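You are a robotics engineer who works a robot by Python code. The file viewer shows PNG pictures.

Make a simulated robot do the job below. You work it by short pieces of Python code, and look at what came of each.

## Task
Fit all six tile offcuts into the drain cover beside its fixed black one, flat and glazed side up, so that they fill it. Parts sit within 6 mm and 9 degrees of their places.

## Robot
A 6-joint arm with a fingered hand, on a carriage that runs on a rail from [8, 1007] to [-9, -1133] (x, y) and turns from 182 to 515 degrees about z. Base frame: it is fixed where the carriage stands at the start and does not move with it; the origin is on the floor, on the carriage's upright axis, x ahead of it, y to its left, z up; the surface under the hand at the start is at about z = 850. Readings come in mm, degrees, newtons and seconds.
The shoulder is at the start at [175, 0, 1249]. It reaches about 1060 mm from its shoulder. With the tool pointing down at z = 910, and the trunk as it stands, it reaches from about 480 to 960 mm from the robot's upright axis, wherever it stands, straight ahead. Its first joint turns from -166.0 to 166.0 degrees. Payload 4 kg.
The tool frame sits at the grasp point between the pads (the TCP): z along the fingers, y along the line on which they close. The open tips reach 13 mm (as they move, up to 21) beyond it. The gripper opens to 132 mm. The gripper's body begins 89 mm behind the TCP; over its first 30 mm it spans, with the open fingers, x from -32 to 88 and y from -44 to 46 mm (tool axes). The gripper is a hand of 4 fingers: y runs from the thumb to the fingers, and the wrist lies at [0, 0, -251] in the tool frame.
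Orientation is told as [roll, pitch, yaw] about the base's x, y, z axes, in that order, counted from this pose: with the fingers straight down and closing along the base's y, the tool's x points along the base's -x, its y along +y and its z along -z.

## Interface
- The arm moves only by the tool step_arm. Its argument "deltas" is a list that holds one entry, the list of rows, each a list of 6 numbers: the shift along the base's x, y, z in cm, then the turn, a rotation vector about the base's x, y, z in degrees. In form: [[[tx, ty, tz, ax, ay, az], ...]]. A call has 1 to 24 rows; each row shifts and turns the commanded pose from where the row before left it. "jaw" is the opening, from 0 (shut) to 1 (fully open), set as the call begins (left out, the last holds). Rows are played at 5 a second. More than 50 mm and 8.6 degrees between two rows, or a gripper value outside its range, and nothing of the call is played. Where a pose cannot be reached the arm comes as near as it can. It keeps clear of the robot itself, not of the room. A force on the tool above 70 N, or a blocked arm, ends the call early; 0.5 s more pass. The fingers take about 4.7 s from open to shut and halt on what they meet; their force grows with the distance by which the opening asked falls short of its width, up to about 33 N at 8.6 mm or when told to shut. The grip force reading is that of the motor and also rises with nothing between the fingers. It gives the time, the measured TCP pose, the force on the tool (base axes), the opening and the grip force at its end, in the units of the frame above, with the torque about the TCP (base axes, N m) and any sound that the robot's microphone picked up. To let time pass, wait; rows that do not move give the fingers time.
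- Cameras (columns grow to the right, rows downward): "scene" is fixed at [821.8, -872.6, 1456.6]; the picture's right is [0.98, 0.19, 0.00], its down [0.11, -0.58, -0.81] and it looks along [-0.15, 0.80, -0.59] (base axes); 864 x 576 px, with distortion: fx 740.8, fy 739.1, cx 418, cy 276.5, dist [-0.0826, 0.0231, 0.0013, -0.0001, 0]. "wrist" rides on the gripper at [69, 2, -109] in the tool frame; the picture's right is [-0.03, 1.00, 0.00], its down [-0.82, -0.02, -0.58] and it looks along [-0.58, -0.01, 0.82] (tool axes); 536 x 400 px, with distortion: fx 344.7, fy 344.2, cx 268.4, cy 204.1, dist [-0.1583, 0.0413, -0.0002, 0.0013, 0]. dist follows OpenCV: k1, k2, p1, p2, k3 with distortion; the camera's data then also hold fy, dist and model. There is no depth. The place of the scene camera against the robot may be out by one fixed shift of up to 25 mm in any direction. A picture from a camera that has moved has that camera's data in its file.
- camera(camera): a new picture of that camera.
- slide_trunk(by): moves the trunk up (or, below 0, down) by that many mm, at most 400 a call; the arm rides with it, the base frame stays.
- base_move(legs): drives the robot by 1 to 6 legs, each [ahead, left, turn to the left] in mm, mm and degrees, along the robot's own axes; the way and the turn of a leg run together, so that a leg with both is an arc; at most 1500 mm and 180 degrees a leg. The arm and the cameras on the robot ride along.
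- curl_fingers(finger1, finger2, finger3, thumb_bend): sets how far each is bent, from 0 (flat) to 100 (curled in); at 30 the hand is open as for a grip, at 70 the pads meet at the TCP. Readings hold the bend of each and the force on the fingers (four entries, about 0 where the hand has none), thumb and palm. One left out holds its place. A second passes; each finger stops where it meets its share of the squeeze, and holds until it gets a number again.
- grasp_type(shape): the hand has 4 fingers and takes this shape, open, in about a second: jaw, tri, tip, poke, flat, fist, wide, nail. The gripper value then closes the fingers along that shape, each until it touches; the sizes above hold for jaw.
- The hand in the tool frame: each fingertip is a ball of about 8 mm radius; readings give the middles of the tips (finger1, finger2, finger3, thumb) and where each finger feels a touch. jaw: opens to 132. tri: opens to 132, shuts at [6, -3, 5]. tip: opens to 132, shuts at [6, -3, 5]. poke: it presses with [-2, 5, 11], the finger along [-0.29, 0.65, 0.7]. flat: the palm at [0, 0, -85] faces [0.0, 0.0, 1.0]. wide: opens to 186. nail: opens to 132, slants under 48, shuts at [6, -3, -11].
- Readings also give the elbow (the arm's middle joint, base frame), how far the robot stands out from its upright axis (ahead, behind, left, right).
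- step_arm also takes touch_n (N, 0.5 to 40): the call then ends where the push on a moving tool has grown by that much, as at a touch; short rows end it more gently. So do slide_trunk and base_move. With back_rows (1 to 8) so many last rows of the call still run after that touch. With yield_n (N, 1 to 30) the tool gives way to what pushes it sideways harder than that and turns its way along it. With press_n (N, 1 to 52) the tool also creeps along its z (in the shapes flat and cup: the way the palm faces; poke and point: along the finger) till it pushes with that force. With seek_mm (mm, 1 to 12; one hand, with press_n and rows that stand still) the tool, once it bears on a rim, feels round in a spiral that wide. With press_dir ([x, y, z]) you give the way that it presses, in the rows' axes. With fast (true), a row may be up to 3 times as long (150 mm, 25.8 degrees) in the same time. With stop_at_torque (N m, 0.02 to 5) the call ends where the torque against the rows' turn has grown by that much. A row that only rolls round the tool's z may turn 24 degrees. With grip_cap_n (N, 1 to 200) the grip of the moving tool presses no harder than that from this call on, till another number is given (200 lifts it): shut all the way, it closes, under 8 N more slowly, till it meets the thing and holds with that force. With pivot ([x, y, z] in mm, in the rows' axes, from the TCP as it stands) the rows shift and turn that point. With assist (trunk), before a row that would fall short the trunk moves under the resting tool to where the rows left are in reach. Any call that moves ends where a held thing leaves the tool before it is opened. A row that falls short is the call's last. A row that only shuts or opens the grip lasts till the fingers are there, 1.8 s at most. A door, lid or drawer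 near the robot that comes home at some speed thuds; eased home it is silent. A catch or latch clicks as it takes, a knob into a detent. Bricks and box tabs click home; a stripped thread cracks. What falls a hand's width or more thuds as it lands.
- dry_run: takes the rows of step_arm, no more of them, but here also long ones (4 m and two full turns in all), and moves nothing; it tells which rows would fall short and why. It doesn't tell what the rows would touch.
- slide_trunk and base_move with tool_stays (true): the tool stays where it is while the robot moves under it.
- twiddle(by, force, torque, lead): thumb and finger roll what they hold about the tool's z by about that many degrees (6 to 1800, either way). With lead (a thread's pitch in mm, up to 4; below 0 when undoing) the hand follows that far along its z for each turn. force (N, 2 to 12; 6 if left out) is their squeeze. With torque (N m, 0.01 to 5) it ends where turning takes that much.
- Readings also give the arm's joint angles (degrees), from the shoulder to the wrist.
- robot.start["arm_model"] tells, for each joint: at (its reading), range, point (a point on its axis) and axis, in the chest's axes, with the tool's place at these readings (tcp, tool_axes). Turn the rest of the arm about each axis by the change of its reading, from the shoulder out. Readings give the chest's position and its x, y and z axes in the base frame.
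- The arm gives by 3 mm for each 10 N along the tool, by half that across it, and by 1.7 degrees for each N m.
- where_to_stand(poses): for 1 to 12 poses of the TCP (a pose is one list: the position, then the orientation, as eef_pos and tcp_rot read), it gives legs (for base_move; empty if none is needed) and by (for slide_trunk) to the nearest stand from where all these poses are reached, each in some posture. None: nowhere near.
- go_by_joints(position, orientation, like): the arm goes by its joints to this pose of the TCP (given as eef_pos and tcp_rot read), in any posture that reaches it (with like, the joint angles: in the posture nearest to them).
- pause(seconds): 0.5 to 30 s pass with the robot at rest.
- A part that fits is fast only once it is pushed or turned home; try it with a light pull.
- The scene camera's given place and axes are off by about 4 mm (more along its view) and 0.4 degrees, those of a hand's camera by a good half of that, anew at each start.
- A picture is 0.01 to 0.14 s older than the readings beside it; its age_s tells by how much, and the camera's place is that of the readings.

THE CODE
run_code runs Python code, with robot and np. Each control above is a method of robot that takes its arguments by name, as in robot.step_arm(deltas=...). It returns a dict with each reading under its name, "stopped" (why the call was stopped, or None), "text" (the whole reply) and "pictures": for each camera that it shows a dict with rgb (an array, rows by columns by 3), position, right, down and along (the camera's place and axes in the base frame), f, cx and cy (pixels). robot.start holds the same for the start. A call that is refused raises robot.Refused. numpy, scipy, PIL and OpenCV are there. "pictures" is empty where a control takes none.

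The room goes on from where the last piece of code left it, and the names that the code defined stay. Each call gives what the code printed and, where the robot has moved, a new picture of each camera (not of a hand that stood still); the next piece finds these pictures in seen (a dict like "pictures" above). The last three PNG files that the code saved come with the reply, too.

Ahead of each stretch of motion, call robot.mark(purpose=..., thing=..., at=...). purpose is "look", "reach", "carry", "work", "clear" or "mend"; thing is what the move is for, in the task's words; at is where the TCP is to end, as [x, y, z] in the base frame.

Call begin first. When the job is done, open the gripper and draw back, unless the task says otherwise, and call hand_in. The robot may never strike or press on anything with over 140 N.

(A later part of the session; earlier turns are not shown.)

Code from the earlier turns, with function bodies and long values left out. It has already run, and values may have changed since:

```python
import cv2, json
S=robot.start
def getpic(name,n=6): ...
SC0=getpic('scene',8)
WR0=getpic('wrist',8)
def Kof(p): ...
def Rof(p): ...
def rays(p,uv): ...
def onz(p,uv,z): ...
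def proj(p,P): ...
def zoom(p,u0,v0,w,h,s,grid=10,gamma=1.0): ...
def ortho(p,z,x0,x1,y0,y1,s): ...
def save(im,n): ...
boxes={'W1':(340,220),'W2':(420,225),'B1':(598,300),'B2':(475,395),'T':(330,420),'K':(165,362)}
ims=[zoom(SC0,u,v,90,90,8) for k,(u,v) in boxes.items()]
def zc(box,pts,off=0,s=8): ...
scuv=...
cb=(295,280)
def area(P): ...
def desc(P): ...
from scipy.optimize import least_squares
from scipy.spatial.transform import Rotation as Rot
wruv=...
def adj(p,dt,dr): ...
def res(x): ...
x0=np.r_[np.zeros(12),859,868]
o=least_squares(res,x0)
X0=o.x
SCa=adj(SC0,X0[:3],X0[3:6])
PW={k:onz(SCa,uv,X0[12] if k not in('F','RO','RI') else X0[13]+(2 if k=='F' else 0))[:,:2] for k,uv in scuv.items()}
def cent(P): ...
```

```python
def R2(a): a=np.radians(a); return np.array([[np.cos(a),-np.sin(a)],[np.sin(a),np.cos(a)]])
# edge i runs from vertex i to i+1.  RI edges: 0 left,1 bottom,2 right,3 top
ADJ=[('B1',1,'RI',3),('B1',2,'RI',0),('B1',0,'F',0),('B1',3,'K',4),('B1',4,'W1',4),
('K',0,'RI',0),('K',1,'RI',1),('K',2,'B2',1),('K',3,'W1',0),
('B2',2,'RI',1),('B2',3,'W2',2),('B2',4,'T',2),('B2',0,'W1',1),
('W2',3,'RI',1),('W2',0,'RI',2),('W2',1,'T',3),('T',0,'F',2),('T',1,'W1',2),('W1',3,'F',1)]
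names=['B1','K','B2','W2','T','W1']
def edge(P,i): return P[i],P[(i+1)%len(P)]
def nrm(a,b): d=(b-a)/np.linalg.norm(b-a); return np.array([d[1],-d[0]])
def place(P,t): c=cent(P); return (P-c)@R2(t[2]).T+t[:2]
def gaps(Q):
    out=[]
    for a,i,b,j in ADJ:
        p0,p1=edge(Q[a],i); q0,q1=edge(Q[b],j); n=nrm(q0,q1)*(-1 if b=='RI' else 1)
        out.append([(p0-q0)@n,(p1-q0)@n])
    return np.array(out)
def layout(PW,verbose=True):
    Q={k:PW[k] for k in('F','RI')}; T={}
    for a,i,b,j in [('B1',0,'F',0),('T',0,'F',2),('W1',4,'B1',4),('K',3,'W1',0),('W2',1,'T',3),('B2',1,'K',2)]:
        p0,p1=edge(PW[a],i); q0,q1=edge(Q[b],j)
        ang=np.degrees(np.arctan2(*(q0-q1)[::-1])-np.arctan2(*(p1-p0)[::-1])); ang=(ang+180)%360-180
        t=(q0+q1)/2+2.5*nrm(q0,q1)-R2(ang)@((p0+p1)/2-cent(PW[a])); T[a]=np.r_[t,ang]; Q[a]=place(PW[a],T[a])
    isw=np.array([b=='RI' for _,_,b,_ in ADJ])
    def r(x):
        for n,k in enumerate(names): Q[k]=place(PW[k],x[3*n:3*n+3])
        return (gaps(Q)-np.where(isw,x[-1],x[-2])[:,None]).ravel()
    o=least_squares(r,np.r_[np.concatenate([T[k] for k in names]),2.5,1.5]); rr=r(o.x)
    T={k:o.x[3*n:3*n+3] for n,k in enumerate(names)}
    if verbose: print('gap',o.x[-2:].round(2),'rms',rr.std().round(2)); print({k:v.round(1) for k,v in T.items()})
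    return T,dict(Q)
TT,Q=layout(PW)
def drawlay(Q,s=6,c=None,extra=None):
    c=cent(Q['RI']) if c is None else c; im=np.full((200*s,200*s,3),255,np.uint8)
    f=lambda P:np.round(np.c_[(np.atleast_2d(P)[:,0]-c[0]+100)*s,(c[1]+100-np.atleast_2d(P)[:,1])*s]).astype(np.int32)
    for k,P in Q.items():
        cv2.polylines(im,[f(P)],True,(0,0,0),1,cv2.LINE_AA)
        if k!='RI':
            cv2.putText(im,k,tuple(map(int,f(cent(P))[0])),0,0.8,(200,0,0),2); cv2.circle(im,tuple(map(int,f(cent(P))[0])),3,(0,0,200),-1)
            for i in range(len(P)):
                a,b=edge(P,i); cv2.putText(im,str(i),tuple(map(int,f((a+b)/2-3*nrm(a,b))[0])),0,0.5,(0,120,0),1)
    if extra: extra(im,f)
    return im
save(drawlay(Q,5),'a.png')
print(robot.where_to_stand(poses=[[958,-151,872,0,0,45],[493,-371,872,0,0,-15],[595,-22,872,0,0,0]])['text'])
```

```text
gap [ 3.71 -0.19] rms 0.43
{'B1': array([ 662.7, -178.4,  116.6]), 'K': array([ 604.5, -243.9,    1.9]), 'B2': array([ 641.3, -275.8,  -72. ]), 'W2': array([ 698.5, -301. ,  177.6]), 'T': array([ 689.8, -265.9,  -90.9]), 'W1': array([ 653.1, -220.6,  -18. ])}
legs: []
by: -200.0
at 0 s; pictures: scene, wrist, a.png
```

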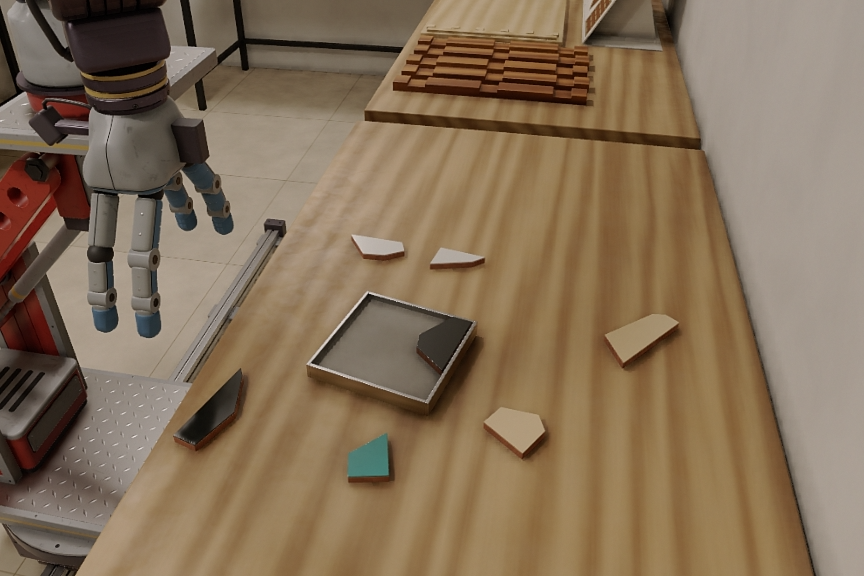

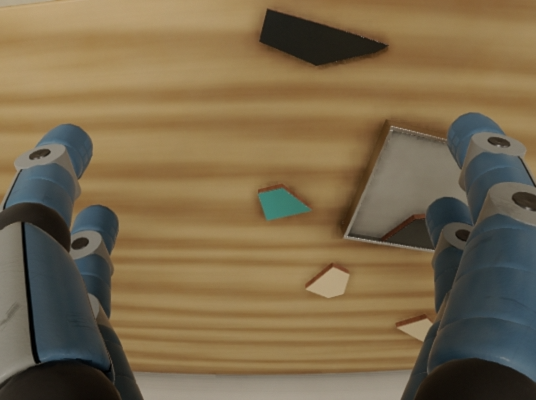

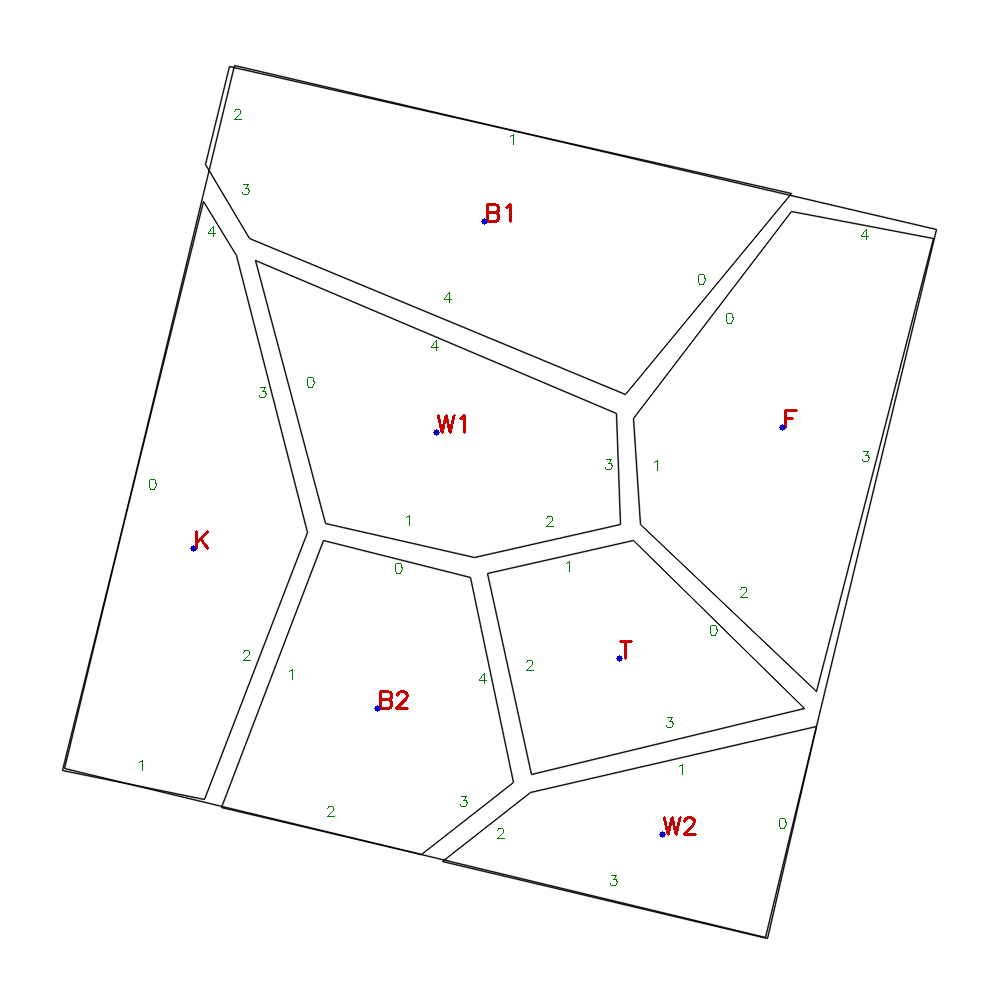

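```python
def closest(P,q):
    a=P; b=np.roll(P,-1,0); d=b-a; L=np.linalg.norm(d,axis=1)
    t=np.clip(((q-a)*d).sum(1)/L**2,0,1); c=a+d*t[:,None]; D=np.linalg.norm(q-c,axis=1); i=D.argmin()
    return D[i],c[i],i,min(t[i],1-t[i])*L[i]
def ballhit(P,x,side,r=8.):
    # ball centre moving along y at given x; returns y, normal, edge, margin
    best=None
    for i in range(len(P)):
        a,b=edge(P,i); n=nrm(a,b)
        if n[1]*side>1e-3:
            a2=a+r*n; b2=b+r*n; t=(x-a2[0])/(b2[0]-a2[0])
            if 0<=t<=1:
                y=a2[1]+t*(b2[1]-a2[1])
                if best is None or y*side>best[0]*side: best=(y,n,i,min(t,1-t)*np.linalg.norm(b-a))
        if abs(x-a[0])<r:
            y=a[1]+side*np.sqrt(r*r-(x-a[0])**2)
            if best is None or y*side>best[0]*side+1e-9: best=(y,(np.array([x,y])-a)/r,-1-i,0)
    return best
def grasp(P,th,dx,xs=(18,-18)):
    L=(P-cent(P))@R2(th)-[dx,0]
    h=[ballhit(L,x,s) for x in xs for s in(1,-1)]
    if any(v is None for v in h): return None
    mids=[(h[2*i][0]+h[2*i+1][0])/2 for i in range(len(xs))]
    return dict(th=th,dx=dx,dy=np.mean(mids),skew=mids[0]-mids[-1],w=[h[2*i][0]-h[2*i+1][0]-16 for i in range(len(xs))],sl=[np.degrees(np.arcsin(v[1][0])) for v in h],e=[v[2] for v in h],m=[v[3] for v in h])
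for k in names:
    print(k)
    for dx in range(-12,13,4):
        prev=None
        for th in np.arange(-90,90.1,1):
            g=grasp(Q[k],th,dx)
            if g and prev and g['skew']*prev['skew']<=0 and max(np.abs(g['sl']))<40:
                print('  th',th,'dx',dx,'dy %.1f'%g['dy'],'w',np.round(g['w']),'sl',np.round(g['sl']),'e',g['e'],'m',np.round(g['m']))
            prev=g
save(np.hstack([zoom(SC0,80,270,100,80,8),zoom(SC0,150,170,100,80,8)]),'a.png')
```

```text
B1
  th -17.0 dx -12 dy -1.1 w [41. 35.] sl [-4. -6. -4. -6.] e [1, 4, 1, 4] m [51. 30. 28. 15.]
  th -17.0 dx -8 dy -1.1 w [42. 36.] sl [-4. -6. -4. -6.] e [1, 4, 1, 4] m [47. 26. 32. 19.]
  th -17.0 dx -4 dy -1.2 w [43. 37.] sl [-4. -6. -4. -6.] e [1, 4, 1, 4] m [43. 22. 36. 23.]
  th -17.0 dx 0 dy -1.2 w [44. 37.] sl [-4. -6. -4. -6.] e [1, 4, 1, 4] m [39. 18. 40. 27.]
  th -17.0 dx 4 dy -1.2 w [44. 38.] sl [-4. -6. -4. -6.] e [1, 4, 1, 4] m [35. 14. 44. 31.]
  th -17.0 dx 8 dy -1.3 w [45. 39.] sl [-4. -6. -4. -6.] e [1, 4, 1, 4] m [31. 10. 48. 35.]
  th -17.0 dx 12 dy -1.3 w [46. 39.] sl [-4. -6. -4. -6.] e [1, 4, 1, 4] m [27.  6. 52. 39.]
K
  th 73.0 dx -12 dy -2.6 w [36. 31.] sl [-3. -4. -3. -4.] e [0, 2, 0, 2] m [57.  3. 20. 18.]
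  th 73.0 dx -8 dy -2.6 w [36. 32.] sl [-3.  2. -3. -4.] e [0, -4, 0, 2] m [57.  0. 24. 22.]
  th 74.0 dx -4 dy -2.2 w [35. 32.] sl [-2. 30. -2. -5.] e [0, 3, 0, 2] m [53.  1. 28. 26.]
  th 77.0 dx 0 dy -1.5 w [32. 33.] sl [ 1. 27.  1. -8.] e [0, 3, 0, 2] m [50.  7. 31. 25.]
  th 80.0 dx 4 dy -1.2 w [29. 34.] sl [  4.  24.   4. -11.] e [0, 3, 0, 2] m [47. 13. 34. 20.]
  th 83.0 dx 8 dy -1.4 w [27. 35.] sl [  7.  21.   7. -14.] e [0, 3, 0, 2] m [45. 18. 36. 14.]
  th 85.0 dx 12 dy -1.9 w [25. 36.] sl [  9.  19.   9. -16.] e [0, 3, 0, 2] m [41. 23. 40.  9.]
B2
  th 63.0 dx -8 dy -0.5 w [48. 40.] sl [ -6.  39.  -6. -30.] e [1, 4, 1, -4] m [14.  7.  7.  0.]
  th -13.0 dx -4 dy 1.5 w [56. 56.] sl [ 12.  -0. -30.  -0.] e [-1, 2, -2, 2] m [0. 1. 0. 4.]
  th 71.0 dx -4 dy 0.6 w [42. 44.] sl [  2.  31.   2. -33.] e [1, 4, 1, 3] m [15. 17.  7.  8.]
  th 85.0 dx 4 dy -0.6 w [35. 55.] sl [ 16.  17.  16. -12.] e [1, 4, 1, -5] m [13.  8.  7.  0.]
  th -39.0 dx 8 dy -2.9 w [29. 64.] sl [ 39.  26. -25.  12.] e [4, 2, 0, -3] m [12.  3.  5.  0.]
  th 86.0 dx 8 dy -0.8 w [33. 54.] sl [17. 16. 17. 16.] e [1, 4, 1, 4] m [10.  4. 10.  1.]
  th -44.0 dx 12 dy -2.0 w [24. 67.] sl [ 34.  31. -10.  19.] e [4, 2, -1, -3] m [5. 1. 0. 0.]
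  th 86.0 dx 12 dy -0.9 w [31. 52.] sl [17. 19. 17. 16.] e [1, -1, 1, 4] m [ 5.  0. 14.  5.]
W2
  th 1.0 dx -12 dy -0.6 w [34. 16.] sl [-12. -14. -27. -14.] e [1, 3, -3, 3] m [24. 13.  0. 17.]
  th 0.0 dx -8 dy -0.7 w [35. 19.] sl [-13. -13. -13. -13.] e [1, 3, 1, 3] m [19.  9.  2. 20.]
  th 0.0 dx -4 dy -0.7 w [37. 20.] sl [-13. -13. -13. -13.] e [1, 3, 1, 3] m [15.  5.  6. 24.]
  th 0.0 dx 0 dy -0.7 w [39. 22.] sl [-13. -13. -13. -13.] e [1, 3, 1, 3] m [11.  1. 11. 29.]
  th 1.0 dx 4 dy -0.7 w [40. 24.] sl [-12.  11. -12. -14.] e [1, -1, 1, 3] m [ 8.  0. 14. 33.]
T
  th 14.0 dx -8 dy 1.9 w [41. 39.] sl [ 12.  -0. -35. -24.] e [-2, 3, -3, -4] m [ 0. 23.  0.  0.]
  th -59.0 dx -4 dy -1.4 w [50. 30.] sl [-15.  24. -23. -19.] e [0, -4, -2, 2] m [12.  0.  0.  9.]
  th -8.0 dx 8 dy -1.9 w [16. 45.] sl [ 36.  22. -21.  22.] e [0, 3, 1, 3] m [21. 16.  7.  1.]
  th -12.0 dx 12 dy -0.9 w [12. 47.] sl [ 32.  26. -25.  26.] e [0, 3, 1, 3] m [15. 13.  1.  3.]
W1
  th -39.0 dx -12 dy -1.3 w [43. 22.] sl [-16.  26. -16. -36.] e [4, 1, 4, 0] m [18.  9. 23. 24.]
  th -18.0 dx 0 dy -2.3 w [37. 43.] sl [  5.  22.   5. -19.] e [4, -3, 4, -2] m [16.  0. 26.  0.]
  th -15.0 dx 4 dy -1.9 w [34. 43.] sl [ 8. 28.  8.  2.] e [4, 2, 4, 1] m [13.  5. 29.  2.]
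  th -13.0 dx 8 dy -1.7 w [31. 42.] sl [10. 26. 10.  0.] e [4, 2, 4, 1] m [10. 10. 32.  7.]
  th -12.0 dx 12 dy -1.7 w [28. 42.] sl [11. 25. 11. -1.] e [4, 2, 4, 1] m [ 6. 14. 36. 12.]
at 0 s; pictures: a.png
```

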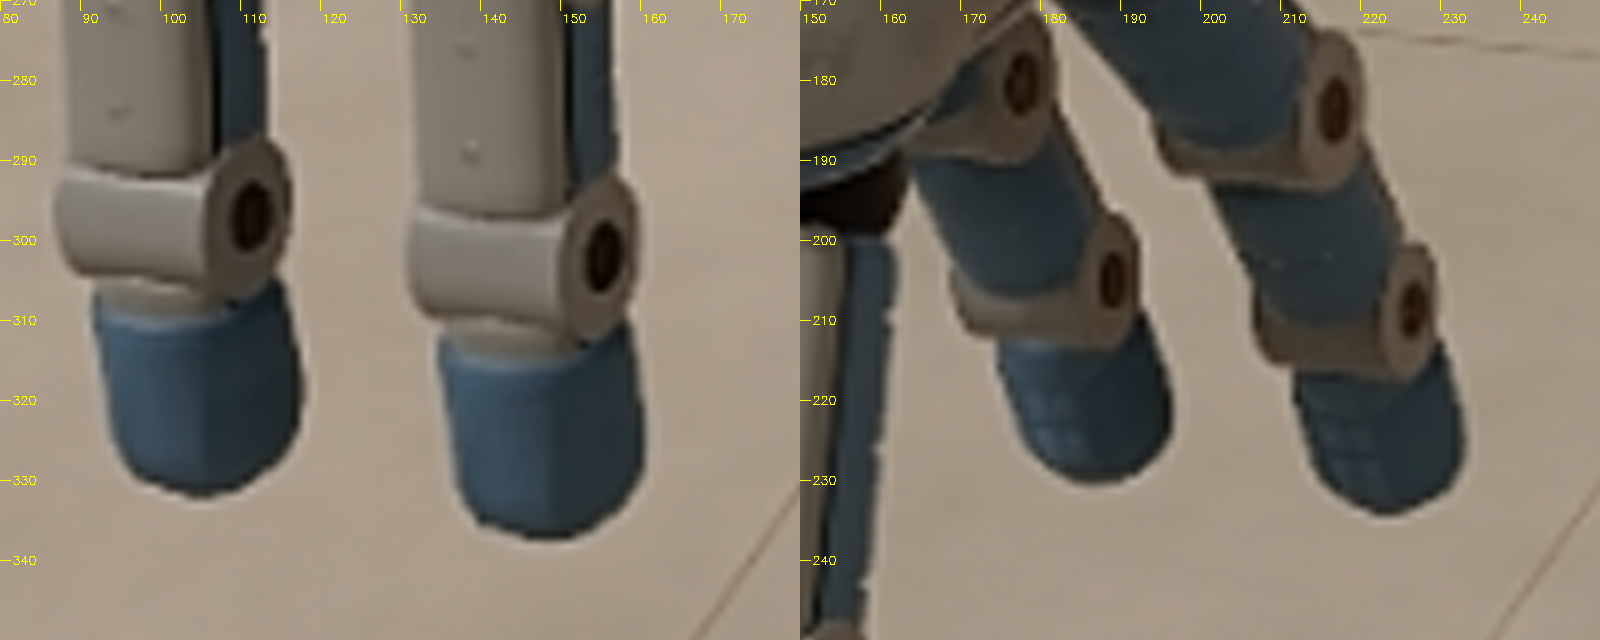

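```python
R0=np.diag([-1.,1,-1])
def Rtool(rpy): return Rot.from_euler('xyz',rpy,degrees=True).as_matrix()@R0
LOG=[]; PICS={'sc0':SC0,'w0':WR0}; WR0['st']=S; SC0['st']=S
cur=S; YAW=0.
def keep(r,show=True):
    global cur,YAW
    cur=r; LOG.append({k:v for k,v in r.items() if k!='pictures'})
    YAW=YAW+((r['tcp_rot'][2]-YAW+180)%360-180)
    if show: print({k:np.asarray(r[k]).tolist() for k in('clock','stopped','eef_pos','tcp_rot','wrist_force','width','finger_force','bend','finger forces','fingertips','joint angles') if k in r}); 
    ex={k:v for k,v in r.items() if k not in S}
    if ex: print('   extra',ex)
    return r
def snap(name,cam='wrist',n=6):
    p=getpic(cam,n); p['st']={k:v for k,v in cur.items() if k!='pictures'}; PICS[name]=p; return p
def rows_to(way,yaw=None,vmax=35,wmax=8.0,n=None,yspan=(0,1),rp=(0,0),ease=True):
    # smooth path from the present pose through the waypoints (corners rounded)
    p0=np.array(cur['eef_pos'],float); W=np.vstack([p0]+[np.asarray(w,float) for w in way])
    for _ in range(4):
        if len(W)>2:
            N=[W[0]]
            for i in range(len(W)-1):
                if i>0: N.append(.75*W[i]+.25*W[i+1])
                if i<len(W)-2: N.append(.25*W[i]+.75*W[i+1])
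            W=np.array(N+[W[-1]])
    s=np.r_[0,np.cumsum(np.linalg.norm(np.diff(W,axis=0),axis=1))]; L=s[-1]+1e-9
    yaw=YAW if yaw is None else yaw
    u=np.linspace(0,1,401); pos=np.c_[[np.interp(u*L,s,W[:,i]) for i in range(3)]].T
    fy=np.clip((u-yspan[0])/(yspan[1]-yspan[0]),0,1)
    tau=np.r_[0,np.cumsum(np.maximum(L/400/vmax,np.abs(np.diff(fy)*(yaw-YAW))/wmax))]
    m=n or max(1,int(np.ceil(tau[-1]+(1.0 if ease else 0))))
    w=np.ones(m)
    if ease and m>2: w[0]=w[-1]=.5
    t=np.r_[0,np.cumsum(w)]/w.sum()*tau[-1]; uu=np.interp(t,tau,u)
    P=np.c_[[np.interp(uu,u,pos[:,i]) for i in range(3)]].T; F=np.interp(uu,u,fy)
    r0=np.array([cur['tcp_rot'][0],cur['tcp_rot'][1],YAW]); r1=np.array([rp[0],rp[1],yaw])
    Rs=[Rot.from_euler('xyz',r0+(r1-r0)*f,degrees=True) for f in F]
    return [list(map(float,np.r_[(P[i+1]-P[i])/10,(Rs[i+1]*Rs[i].inv()).as_rotvec(degrees=True)])) for i in range(m)]
def play(rows,**kw):
    while rows:
        r=keep(robot.step_arm(deltas=[rows[:24]],**kw)); rows=rows[24:]
        if r['stopped']: break
    return r
def gpose(P,th,dx,xs=(18,-18)):
    g=grasp(P,th,dx,xs); return cent(P)+R2(th)@[dx,g['dy']],g
gp,g=gpose(PW['K'],-105,0); print(gp,g)
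robot.mark(purpose='reach',thing='black tile offcut',at=[float(gp[0]),float(gp[1]),871.])
keep(robot.slide_trunk(by=-110)); snap('w1')
rows=rows_to([[gp[0],gp[1],915]],-105); print(len(rows)); print(robot.dry_run(deltas=[rows])['text'])
play(rows,jaw=56/132); snap('w2'); snap('sc2','scene')
print(cur['text'])
```

```text
[ 494.45212526 -371.68256918] {'th': -105, 'dx': 0, 'dy': np.float64(1.4806400617027595), 'skew': np.float64(-0.07384016468197885), 'w': [np.float64(32.82852234205784), np.float64(32.00288270995032)], 'sl': [np.float64(8.150267255618813), np.float64(-0.774496239168435), np.float64(-27.547660603895412), np.float64(-0.774496239168435)], 'e': [2, 0, 3, 0], 'm': [np.float64(25.442149511769895), np.float64(30.972485553771534), np.float64(6.745542689743767), np.float64(50.30206526993146)]}
{'clock': 1.9, 'stopped': None, 'eef_pos': [507.3, -413.4, 973.7], 'tcp_rot': [0.0, 0.1, 0.0], 'wrist_force': [-0.1, 0.5, 0.2], 'width': 132.1, 'finger_force': 0.0, 'bend': [30.0, 30.0, 30.0, 30.0], 'finger forces': [0.1, 0.1, 0.0, 0.0, 0.1, 0.0], 'fingertips': [[17.8, 74.1, 4.6], [-18.4, 73.8, 5.3], [-17.2, -73.8, 5.3], [18.4, -74.8, 5.5]], 'joint angles': [58.9, 26.2, 0.0, 116.5, 0.0, 37.2, -148.9]}
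15
every row is in reach
fingertips at the last pose, as now bent (base frame): [[571.0, -373.0, 910.0], [562.0, -408.0, 910.0], [419.0, -370.0, 910.0], [428.0, -335.0, 910.0]]
{'clock': 5.3, 'stopped': None, 'eef_pos': [495.6, -372.6, 913.5], 'tcp_rot': [-0.2, -0.1, -104.9], 'wrist_force': [0.8, -0.2, -0.4], 'width': 55.3, 'finger_force': 0.1, 'bend': [53.0, 53.0, 53.0, 53.0], 'finger forces': [0.1, 0.0, 0.0, 0.0, 0.0, 0.1], 'fingertips': [[18.5, 35.9, 5.7], [-18.0, 36.4, 5.0], [-17.7, -35.9, 5.1], [18.8, -36.4, 4.8]], 'joint angles': [57.4, 29.5, 0.0, 125.0, -0.4, 25.7, -42.2]}
   extra {"joints allow a turn about the tool's z of": [210.0, -130.0]}
clock: 5.3
eef_pos: [495.6, -372.6, 913.5]
tcp_rot: [-0.2, -0.1, -104.9]
wrist_force: [0.8, -0.2, -0.4]
moment: [-0.02, -0.01, 0.0]
width: 55.3
finger_force: 0.1
shape: jaw
bend: [53.0, 53.0, 53.0, 53.0]
finger forces: [0.1, 0.0, 0.0, 0.0, 0.0, 0.1]
fingertips: [[18.5, 35.9, 5.7], [-18.0, 36.4, 5.0], [-17.7, -35.9, 5.1], [18.8, -36.4, 4.8]]
joint angles: [57.4, 29.5, 0.0, 125.0, -0.4, 25.7, -42.2]
elbow: [389.7, -204.3, 1487.7]
joints allow a turn about the tool's z of: [210.0, -130.0]
trunk travel left (down, up): [-454.0, 174.0]
robot x, y, heading: [1.6, 0.4, -0.2]
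stands out: [569.0, 300.0, 1238.0, 1364.0]
chest position: [258.7, -1.1, 1138.5]
chest axes: [[1.0, 0.0, 0.0], [0.0, 1.0, 0.0], [0.0, 0.0, 1.0]]
at 5 s; pictures: scene, wrist
```

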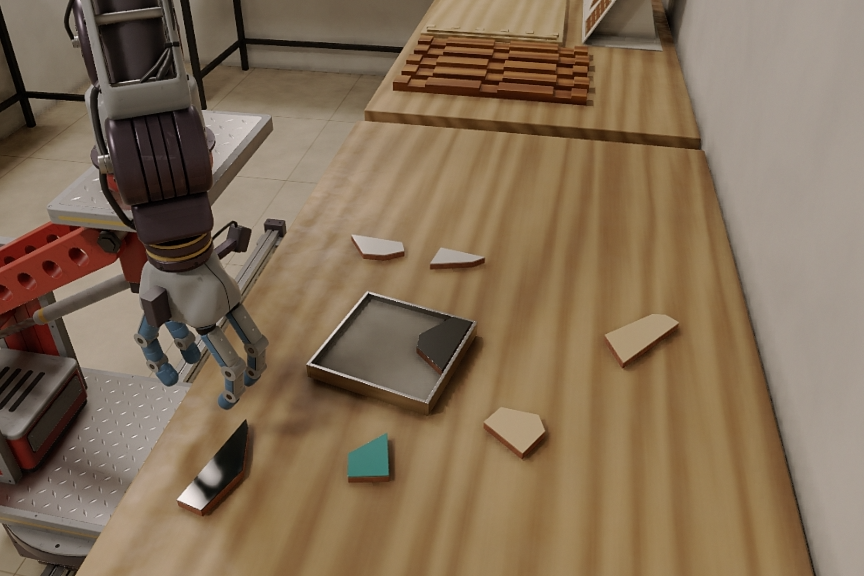

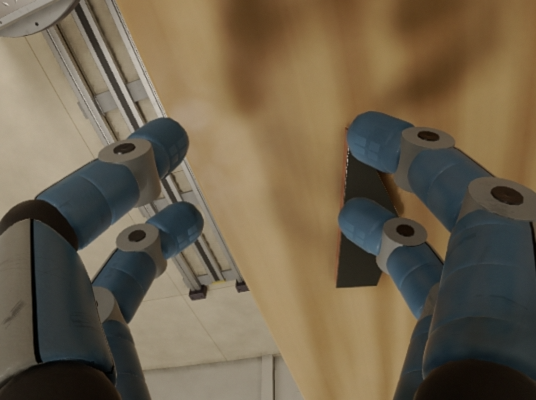

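```python
print(cur['pictures'].keys(), LOG[0].keys())
w1=PICS['w1']; w2=PICS['w2']; s2=PICS['sc2']
save(np.hstack([zoom(w1,0,0,536,400,1.5,50),zoom(w2,0,0,536,400,1.5,50)]),'a.png')
save(np.hstack([zoom(s2,168,412,100,110,8),zoom(w2,310,100,100,220,4)]),'b.png')
d=np.abs(s2['rgb']/s2['rgb'][300:,500:].mean()-SC0['rgb']/SC0['rgb'][300:,500:].mean())
save(np.clip(d*400,0,255).astype(np.uint8),'c.png')
for k in('w0','w1','w2'):
    p=PICS[k]; Rt=Rtool(p['st']['tcp_rot'])
    print(k,(Rt.T@(p['position']-p['st']['eef_pos'])).round(2),(Rt.T@Rof(p)).T.round(4).tolist())
```

```text
dict_keys([]) dict_keys(['stopped', 'text', 'clock', 'eef_pos', 'tcp_rot', 'wrist_force', 'moment', 'width', 'finger_force', 'shape', 'bend', 'finger forces', 'fingertips', 'joint angles', 'elbow', 'trunk travel left (down, up)', 'robot x, y, heading', 'stands out', 'chest position', 'chest axes'])
w0 [  67.89    2.   -108.68] [[-0.0252, 0.9997, -0.0002], [-0.8144, -0.0207, -0.5799], [-0.5798, -0.0144, 0.8147]]
w1 [  68.89    2.2  -108.88] [[-0.0265, 0.9996, 0.0007], [-0.8152, -0.0212, -0.5788], [-0.5786, -0.0159, 0.8154]]
w2 [  68.65    1.68 -110.03] [[-0.0238, 0.9997, 0.0], [-0.8158, -0.0194, -0.5779], [-0.5778, -0.0138, 0.8161]]
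at 5 s; pictures: a.png, b.png, c.png
```

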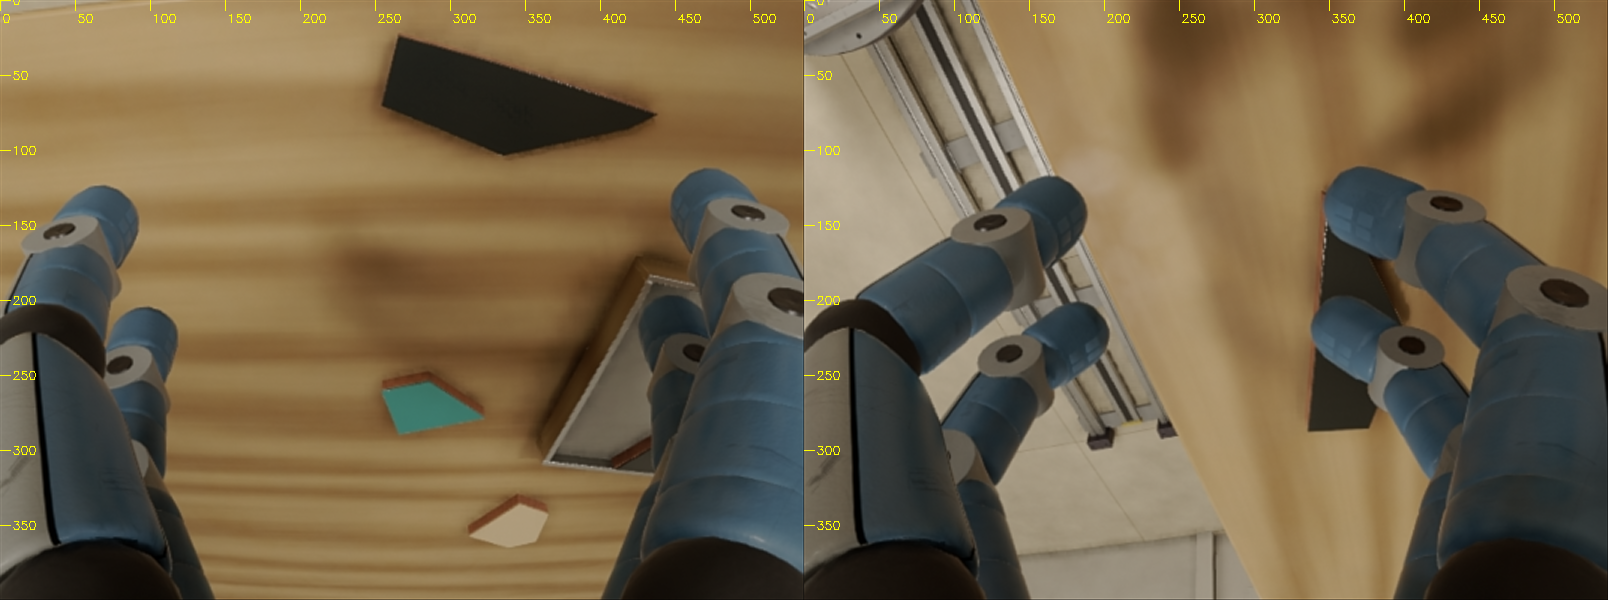

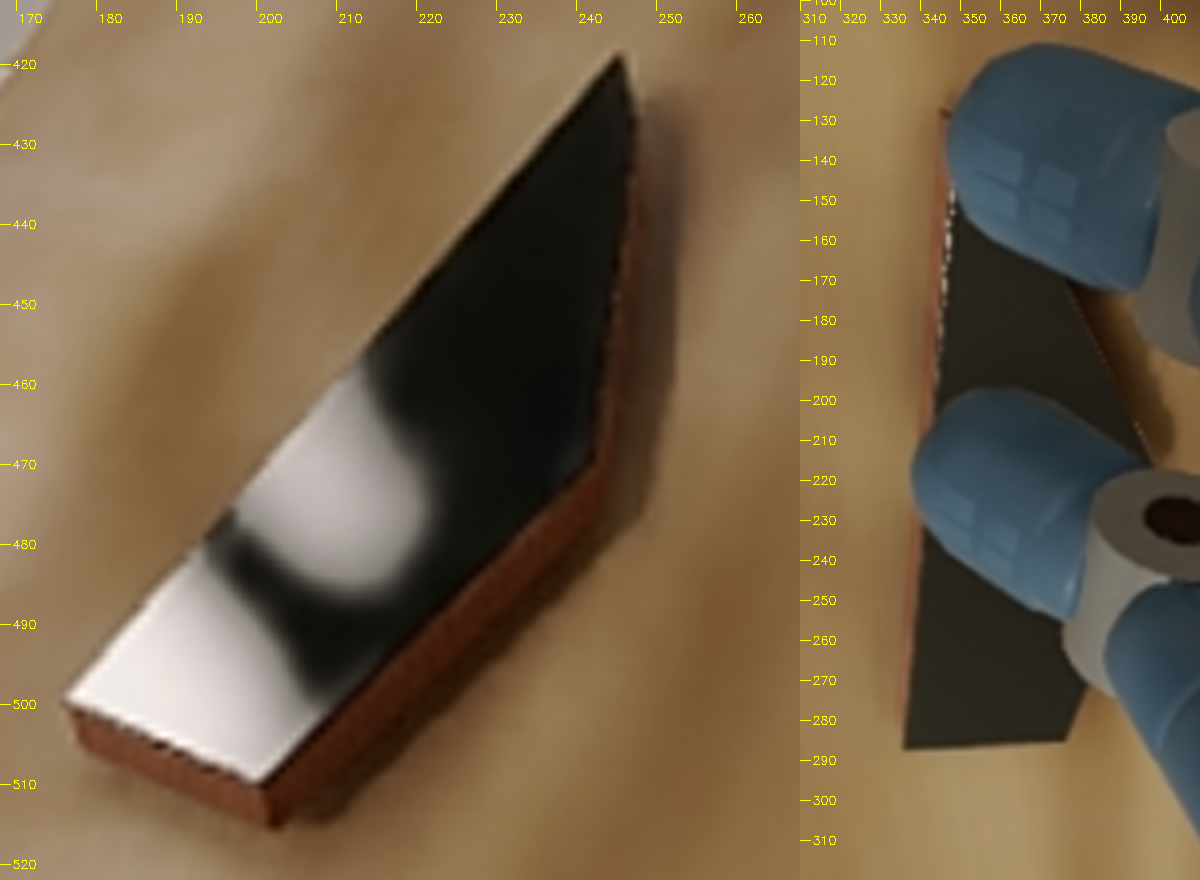

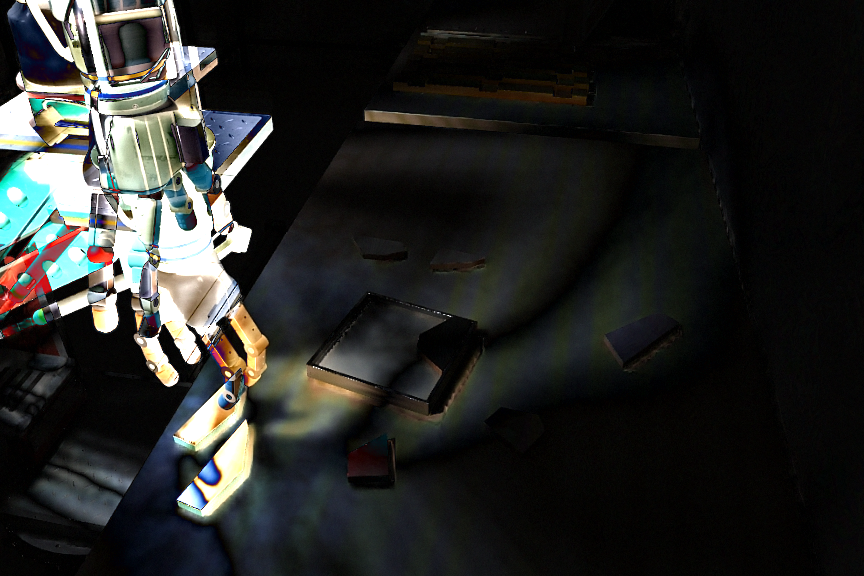

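```python
from scipy.ndimage import map_coordinates, gaussian_filter1d
# ---- model ----
M={'sc':X0[:6].copy(),'wm':np.zeros(6),'zt':np.array([850.]),'h':np.array([9.7]),'gl':np.array([.6]),
   'tray':np.r_[cent(PW['RO']),-13.3],'ai':np.array([72.7]),'ao':np.array([76.3]),'hr':np.array([18.7]),'hf':np.array([11.3])}
PRI={'sc':(np.zeros(6),np.r_[12,12,12,.3,.3,.3]),'wm':(np.zeros(6),np.r_[1.5,1.5,2.5,.2,.2,.2]),'zt':([850],[5]),'h':([9.7],[.5]),'gl':([.6],[.3]),'hr':([18.7],[1]),'hf':([11],[1.5])}
for k in names:
    c=cent(PW[k]); M['v'+k]=(PW[k]-c).ravel(); M[k+'_0']=np.r_[c,0.]; PRI['v'+k]=(M['v'+k].copy(),np.full(M['v'+k].size,1.5))
M['vF']=((PW['F']-M['tray'][:2])@R2(M['tray'][2])).ravel(); PRI['vF']=(M['vF'].copy(),np.full(10,2.))
Kn=onz(SCa,zc((168,412),[(620,52),(63,700),(257,784),(595,457),(638,112)]),X0[12])[:,:2]; print(Kn-PW['K'])
M['K_1']=np.r_[cent(Kn),0.]
def camof(n,M):
    p=PICS[n]
    if 'R' not in p: p['R']=Rof(p)
    R=p['R']; o=np.asarray(p['position'],float)
    if n.startswith('sc'):
        return o+M['sc'][:3],Rot.from_rotvec(np.radians(M['sc'][3:])).as_matrix()@R
    e=M['wm']+M.get('e'+n,0)
    return o+R@e[:3],R@Rot.from_rotvec(np.radians(e[3:])).as_matrix()
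def cam(n,M_=None):
    o,R=camof(n,M if M_ is None else M_); q=dict(PICS[n]); q['position']=o; q['right'],q['down'],q['along']=R.T; return q
def pj(p,o,R,P):
    c=(P-o)@R; z=np.maximum(c[:,2],1); x=c[:,0]/z; y=c[:,1]/z; k1,k2,p1,p2,k3=p['dist']; r2=x*x+y*y; f=1+k1*r2+k2*r2*r2
    return np.c_[p['f']*(x*f+2*p1*x*y+p2*(r2+2*x*x))+p['cx'],p['fy']*(y*f+p1*(r2+2*y*y)+2*p2*x*y)+p['cy']]
SQ=np.array([[-1,1],[-1,-1],[1,-1],[1,1.]])
def poly3(ob,M,dz=0.):
    # top outline of a thing, lowered by dz along its own normal
    zt=M['zt'][0]; h=M['h'][0]
    if ob in('RO','RI','F'):
        t=M['tray']; V={'RO':SQ*M['ao'][0],'RI':SQ*M['ai'][0],'F':M['vF'].reshape(-1,2)}[ob]; z=zt+(M['hf'][0]+h if ob=='F' else M['hr'][0])
    else:
        k,ep=ob.split('_'); t=M[ob]; V=M['v'+k].reshape(-1,2)
        if len(t)==6: # free pose: x y yaw z(top) tilt-x tilt-y
            Rm=Rot.from_rotvec(np.radians([t[4],t[5],0])).as_matrix()
            return np.c_[V@R2(t[2]).T,np.full(len(V),-dz)]@Rm.T+[t[0],t[1],t[3]]
        z=zt+h+(M['hf'][0] if ep.startswith('in') else 0)
    return np.c_[V@R2(t[2]).T+t[:2],np.full(len(V),z-dz)]
def dzof(ob,lev,M):
    if lev=='t': return 0.
    if lev=='g': return M['gl'][0]
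    return {'RO':M['hr'][0],'RI':M['hr'][0]-M['hf'][0]}.get(ob,M['h'][0])
def handmask(n):
    p=PICS[n]; st=p['st']; o,R=camof(n,M); Rt=Rtool(st['tcp_rot']); t=np.array(st['eef_pos']); m=np.zeros(p['rgb'].shape[:2],np.uint8)
    D=np.random.RandomState(0).randn(150,3); D/=np.linalg.norm(D,axis=1)[:,None]
    def seg(a,ra,b,rb):
        P=np.vstack([np.array(a)+ra*D,np.array(b)+rb*D])@Rt.T+t; c=(P-o)@R; P=P[(c[:,2]>5)&(np.hypot(c[:,0],c[:,1])<1.7*c[:,2])]
        if len(P)>3: cv2.fillConvexPoly(m,cv2.convexHull(pj(p,o,R,P).astype(np.int32)),1)
    for i,(x,y,z) in enumerate(st['fingertips']):
        s=1 if i<2 else -1; ay=y*s
        j1=[x,s*(ay+max(0,(80-ay)*.36)),z-19]; j2=[x,s*(52+ay*.3),-47]
        seg([x,y,z],11,j1,15); seg(j1,15,j2,17); seg(j2,17,[x,s*35,-85],18)
    if n.startswith('sc'): seg([0,0,-110],55,[0,0,-330],65); seg([0,0,-120],20,[75,0,-115],25)
    return m
SEE={}; OBS={}; SKIP={}
def measure(n,rad=4.,only=None):
    p=PICS[n]; o,R=camof(n,M); hm=handmask(n); H,Wd=hm.shape; out=[]
    img=np.sqrt(np.clip(np.asarray(p['rgb'],np.float32),1,255))*16 if False else np.asarray(p['rgb'],np.float32)
    solids={}
    for ob in SEE[n]:
        if ob in('RO','RI'): continue
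        solids[ob]=(poly3(ob,M),M['h'][0])
    ro,ri=poly3('RO',M),poly3('RI',M)
    for i in range(4): solids['w%d'%i]=(np.array([ro[i],ro[(i+1)%4],ri[(i+1)%4],ri[i]]),M['hr'][0])
    def hidden(P,ob,grow=0.6):
        hid=np.zeros(len(P),bool)
        for k,(T3,hh) in solids.items():
            if k==ob or (k[0]=='w' and ob in('RO','RI')): continue
            t0=np.zeros(len(P)); t1=np.ones(len(P)); d=o-P; zt_=T3[:,2].mean()
            pl=[(np.r_[nrm(*edge(T3[:,:2],i)),0],T3[i],grow) for i in range(len(T3))]+[(np.array([0,0,1.]),np.r_[0,0,zt_],0.1),(np.array([0,0,-1.]),np.r_[0,0,zt_-hh],0.3)]
            for nn,q,gr in pl:
                a=(P-q)@nn-gr; b=d@nn; b=np.where(np.abs(b)<1e-9,1e-9,b); tt=-a/b
                t0=np.where(b<0,np.maximum(t0,tt),t0); t1=np.where(b>0,np.minimum(t1,tt),t1)
            hid|=t0<t1
        return hid
    for ob in SEE[n]:
        if only and ob not in only: out+=[e for e in OBS.get(n,[]) if e[0]==ob]; continue
        T3=poly3(ob,M)
        for i in range(len(T3)):
            a,b=edge(T3,i); nn=nrm(a[:2],b[:2])*(-1 if ob=='RI' else 1); front=(o[:2]-a[:2])@nn>0
            mid=(a+b)/2; u=pj(p,o,R,np.array([mid,mid-[0,0,dzof(ob,'b',M)],mid+(b-a)*.01])); tt=u[2]-u[0]; tt/=np.linalg.norm(tt)+1e-9
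            sidew=abs((u[1]-u[0])@[tt[1],-tt[0]])
            if front and ob not in('RO','RI'): levs=['g','b'] if sidew>3 else ['g']
            else: levs=['t']
            for lev in levs:
                if (ob,i,lev) in SKIP.get(n,()): continue
                a,b=edge(poly3(ob,M,dzof(ob,lev,M)),i); L=np.linalg.norm(b-a)
                ts=np.arange(2,L-2,1.5)/L; P=a+ts[:,None]*(b-a); c=(P-o)@R
                uv=pj(p,o,R,P); tv=pj(p,o,R,P+(b-a)*1e-3)-uv; tv/=np.linalg.norm(tv,axis=1)[:,None]+1e-12; nv=np.c_[tv[:,1],-tv[:,0]]
                ok=(c[:,2]>20)&(np.hypot(c[:,0],c[:,1])<1.3*c[:,2])&(uv[:,0]>6)&(uv[:,0]<Wd-7)&(uv[:,1]>6)&(uv[:,1]<H-7)
                ok[ok]&=hm[uv[ok,1].astype(int),uv[ok,0].astype(int)]==0
                ok&=~hidden(P,ob)
                if ok.sum()<4: continue
                ts,uv,nv=ts[ok],uv[ok],nv[ok]; s=np.arange(-rad-1,rad+1.01,.25)
                G=uv[:,None,:]+s[None,:,None]*nv[:,None,:]
                pr=np.stack([map_coordinates(img[...,ch],[G[...,1],G[...,0]],order=1,mode='nearest') for ch in range(3)],-1)
                pr=gaussian_filter1d(pr,1.0,axis=0,mode='nearest')
                g=np.linalg.norm(gaussian_filter1d(pr,2.4,axis=1,order=1,mode='nearest'),axis=2)*4
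                pk=np.zeros_like(g); pk[:,1:-1]=g[:,1:-1]*((g[:,1:-1]>=g[:,:-2])&(g[:,1:-1]>g[:,2:]))
                sg=rad/2 if not(front and len(levs)==2) else min(rad/2,sidew/3.5)
                sc_=pk*np.exp(-.5*(s/sg)**2)*(np.abs(s)<=2.2*sg); j=np.clip(sc_.argmax(1),1,len(s)-2); I=np.arange(len(j))
                den=g[I,j-1]-2*g[I,j]+g[I,j+1]; off=s[j]+.25*.5*(g[I,j-1]-g[I,j+1])/np.where(den<-1e-9,den,-1e9)
                ok=(pk[I,j]>6)&(sc_[I,j]>0)
                if ok.sum()>=4: out.append((ob,i,lev,ts[ok],(uv+off[:,None]*nv)[ok],nv[ok]))
    OBS[n]=out
def resid(n,M):
    p=PICS[n]; o,R=camof(n,M); Ps=[];U=[];N=[];Wt=[];ch={}
    for ob,i,lev,ts,uv,nv in OBS[n]:
        if (ob,lev) not in ch: ch[ob,lev]=poly3(ob,M,dzof(ob,lev,M))
        a,b=edge(ch[ob,lev],i); Ps.append(a+ts[:,None]*(b-a)); U.append(uv); N.append(nv); Wt.append(np.full(len(ts),.5 if lev=='b' or ob in('RO','RI') else 1.))
    if not Ps: return np.zeros(0),np.zeros(0)
    return ((pj(p,o,R,np.vstack(Ps))-np.vstack(U))*np.vstack(N)).sum(1),np.concatenate(Wt)
def solve(pics,keys,show=True):
    sz=np.cumsum([0]+[len(M[k]) for k in keys])
    def un(x):
        m=dict(M); m.update({k:x[sz[i]:sz[i+1]] for i,k in enumerate(keys)}); return m
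    def f(x):
        m=un(x); r=[]
        for n in pics:
            e,w=resid(n,m); r.append(w*np.sign(e)*.6*np.sqrt(np.log1p((e/.6)**2))/.9)
        for k in keys:
            if k in PRI: r.append((m[k]-np.asarray(PRI[k][0]))/np.asarray(PRI[k][1]))
        return np.concatenate(r)
    x=np.concatenate([M[k] for k in keys]).astype(float)
    o=least_squares(lambda d:f(x+d),np.zeros(len(x)),method='lm',max_nfev=12*(len(x)+1),diff_step=None) if False else least_squares(lambda d:f(x+d-1),np.ones(len(x)),diff_step=1e-4,max_nfev=15)
    M.update(un(x+o.x-1)); sd=np.sqrt(np.diag(np.linalg.pinv(o.jac.T@o.jac)))
    if show:
        for i,k in enumerate(keys):
            if k[0]!='v': print(k,M[k].round(2).tolist(),'+-',sd[sz[i]:sz[i+1]].round(2).tolist())
        print({n:(len(resid(n,M)[0]),round(float(np.median(np.abs(resid(n,M)[0]))),2)) for n in pics})
def overlay(n,box=None,s=3,pts=True,extra=(),gamma=.8):
    p=PICS[n]; o,R=camof(n,M); H,Wd=p['rgb'].shape[:2]; box=box or (0,0,Wd,H); im=zoom(p,*box,s,0,gamma)
    f=lambda uv:np.round((uv-box[:2])*s*16).astype(np.int32)
    for T3,col in [(poly3(ob,M),(0,255,0)) for ob in SEE[n]]+[(e,(255,0,255)) for e in extra]:
        for i in range(len(T3)):
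            a,b=edge(T3,i); P=a+np.linspace(0,1,25)[:,None]*(b-a); c=(P-o)@R; P=P[(c[:,2]>20)&(np.hypot(c[:,0],c[:,1])<1.4*c[:,2])]
            if len(P)>1: cv2.polylines(im,[f(pj(p,o,R,P))],False,col,1,cv2.LINE_AA,4)
    if pts:
        for e in OBS.get(n,[]):
            for q in f(e[4]): cv2.circle(im,tuple(map(int,q)),20,(255,0,0) if e[2]!='b' else (0,200,255),-1,cv2.LINE_AA,4)
        cs,_=cv2.findContours(handmask(n),cv2.RETR_LIST,cv2.CHAIN_APPROX_SIMPLE)
        for c in cs: cv2.polylines(im,[f(c[:,0,:].astype(float))],True,(255,255,0),1,cv2.LINE_AA,4)
    return im
def addpic(n,obs):
    SEE[n]=list(obs)
    if not n.startswith('sc'): M['e'+n]=np.zeros(6); PRI['e'+n]=(np.zeros(6),np.r_[.2,.2,.2,.04,.04,.04])
base=['RO','RI','F']; NOW={k:k+'_0' for k in names}
for n in('sc0','w0','w1'): addpic(n,base+list(NOW.values()))
NOW['K']='K_1'; addpic('sc2',['K_1']); addpic('w2',['K_1'])
for n in SEE: measure(n,5 if n[0]=='w' else 2.5)
save(overlay('w1'),'a.png'); save(overlay('w2'),'b.png'); save(overlay('sc0',(160,220,530,280)),'c.png')
```

```text
[[ 35.29808833 -74.86449046]
 [ 39.20525173 -75.81238796]
 [ 39.30685673 -75.70214673]
 [ 38.56894035 -73.52439874]
 [ 35.37909261 -73.4701456 ]]
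at 5 s; pictures: a.png, b.png, c.png
```

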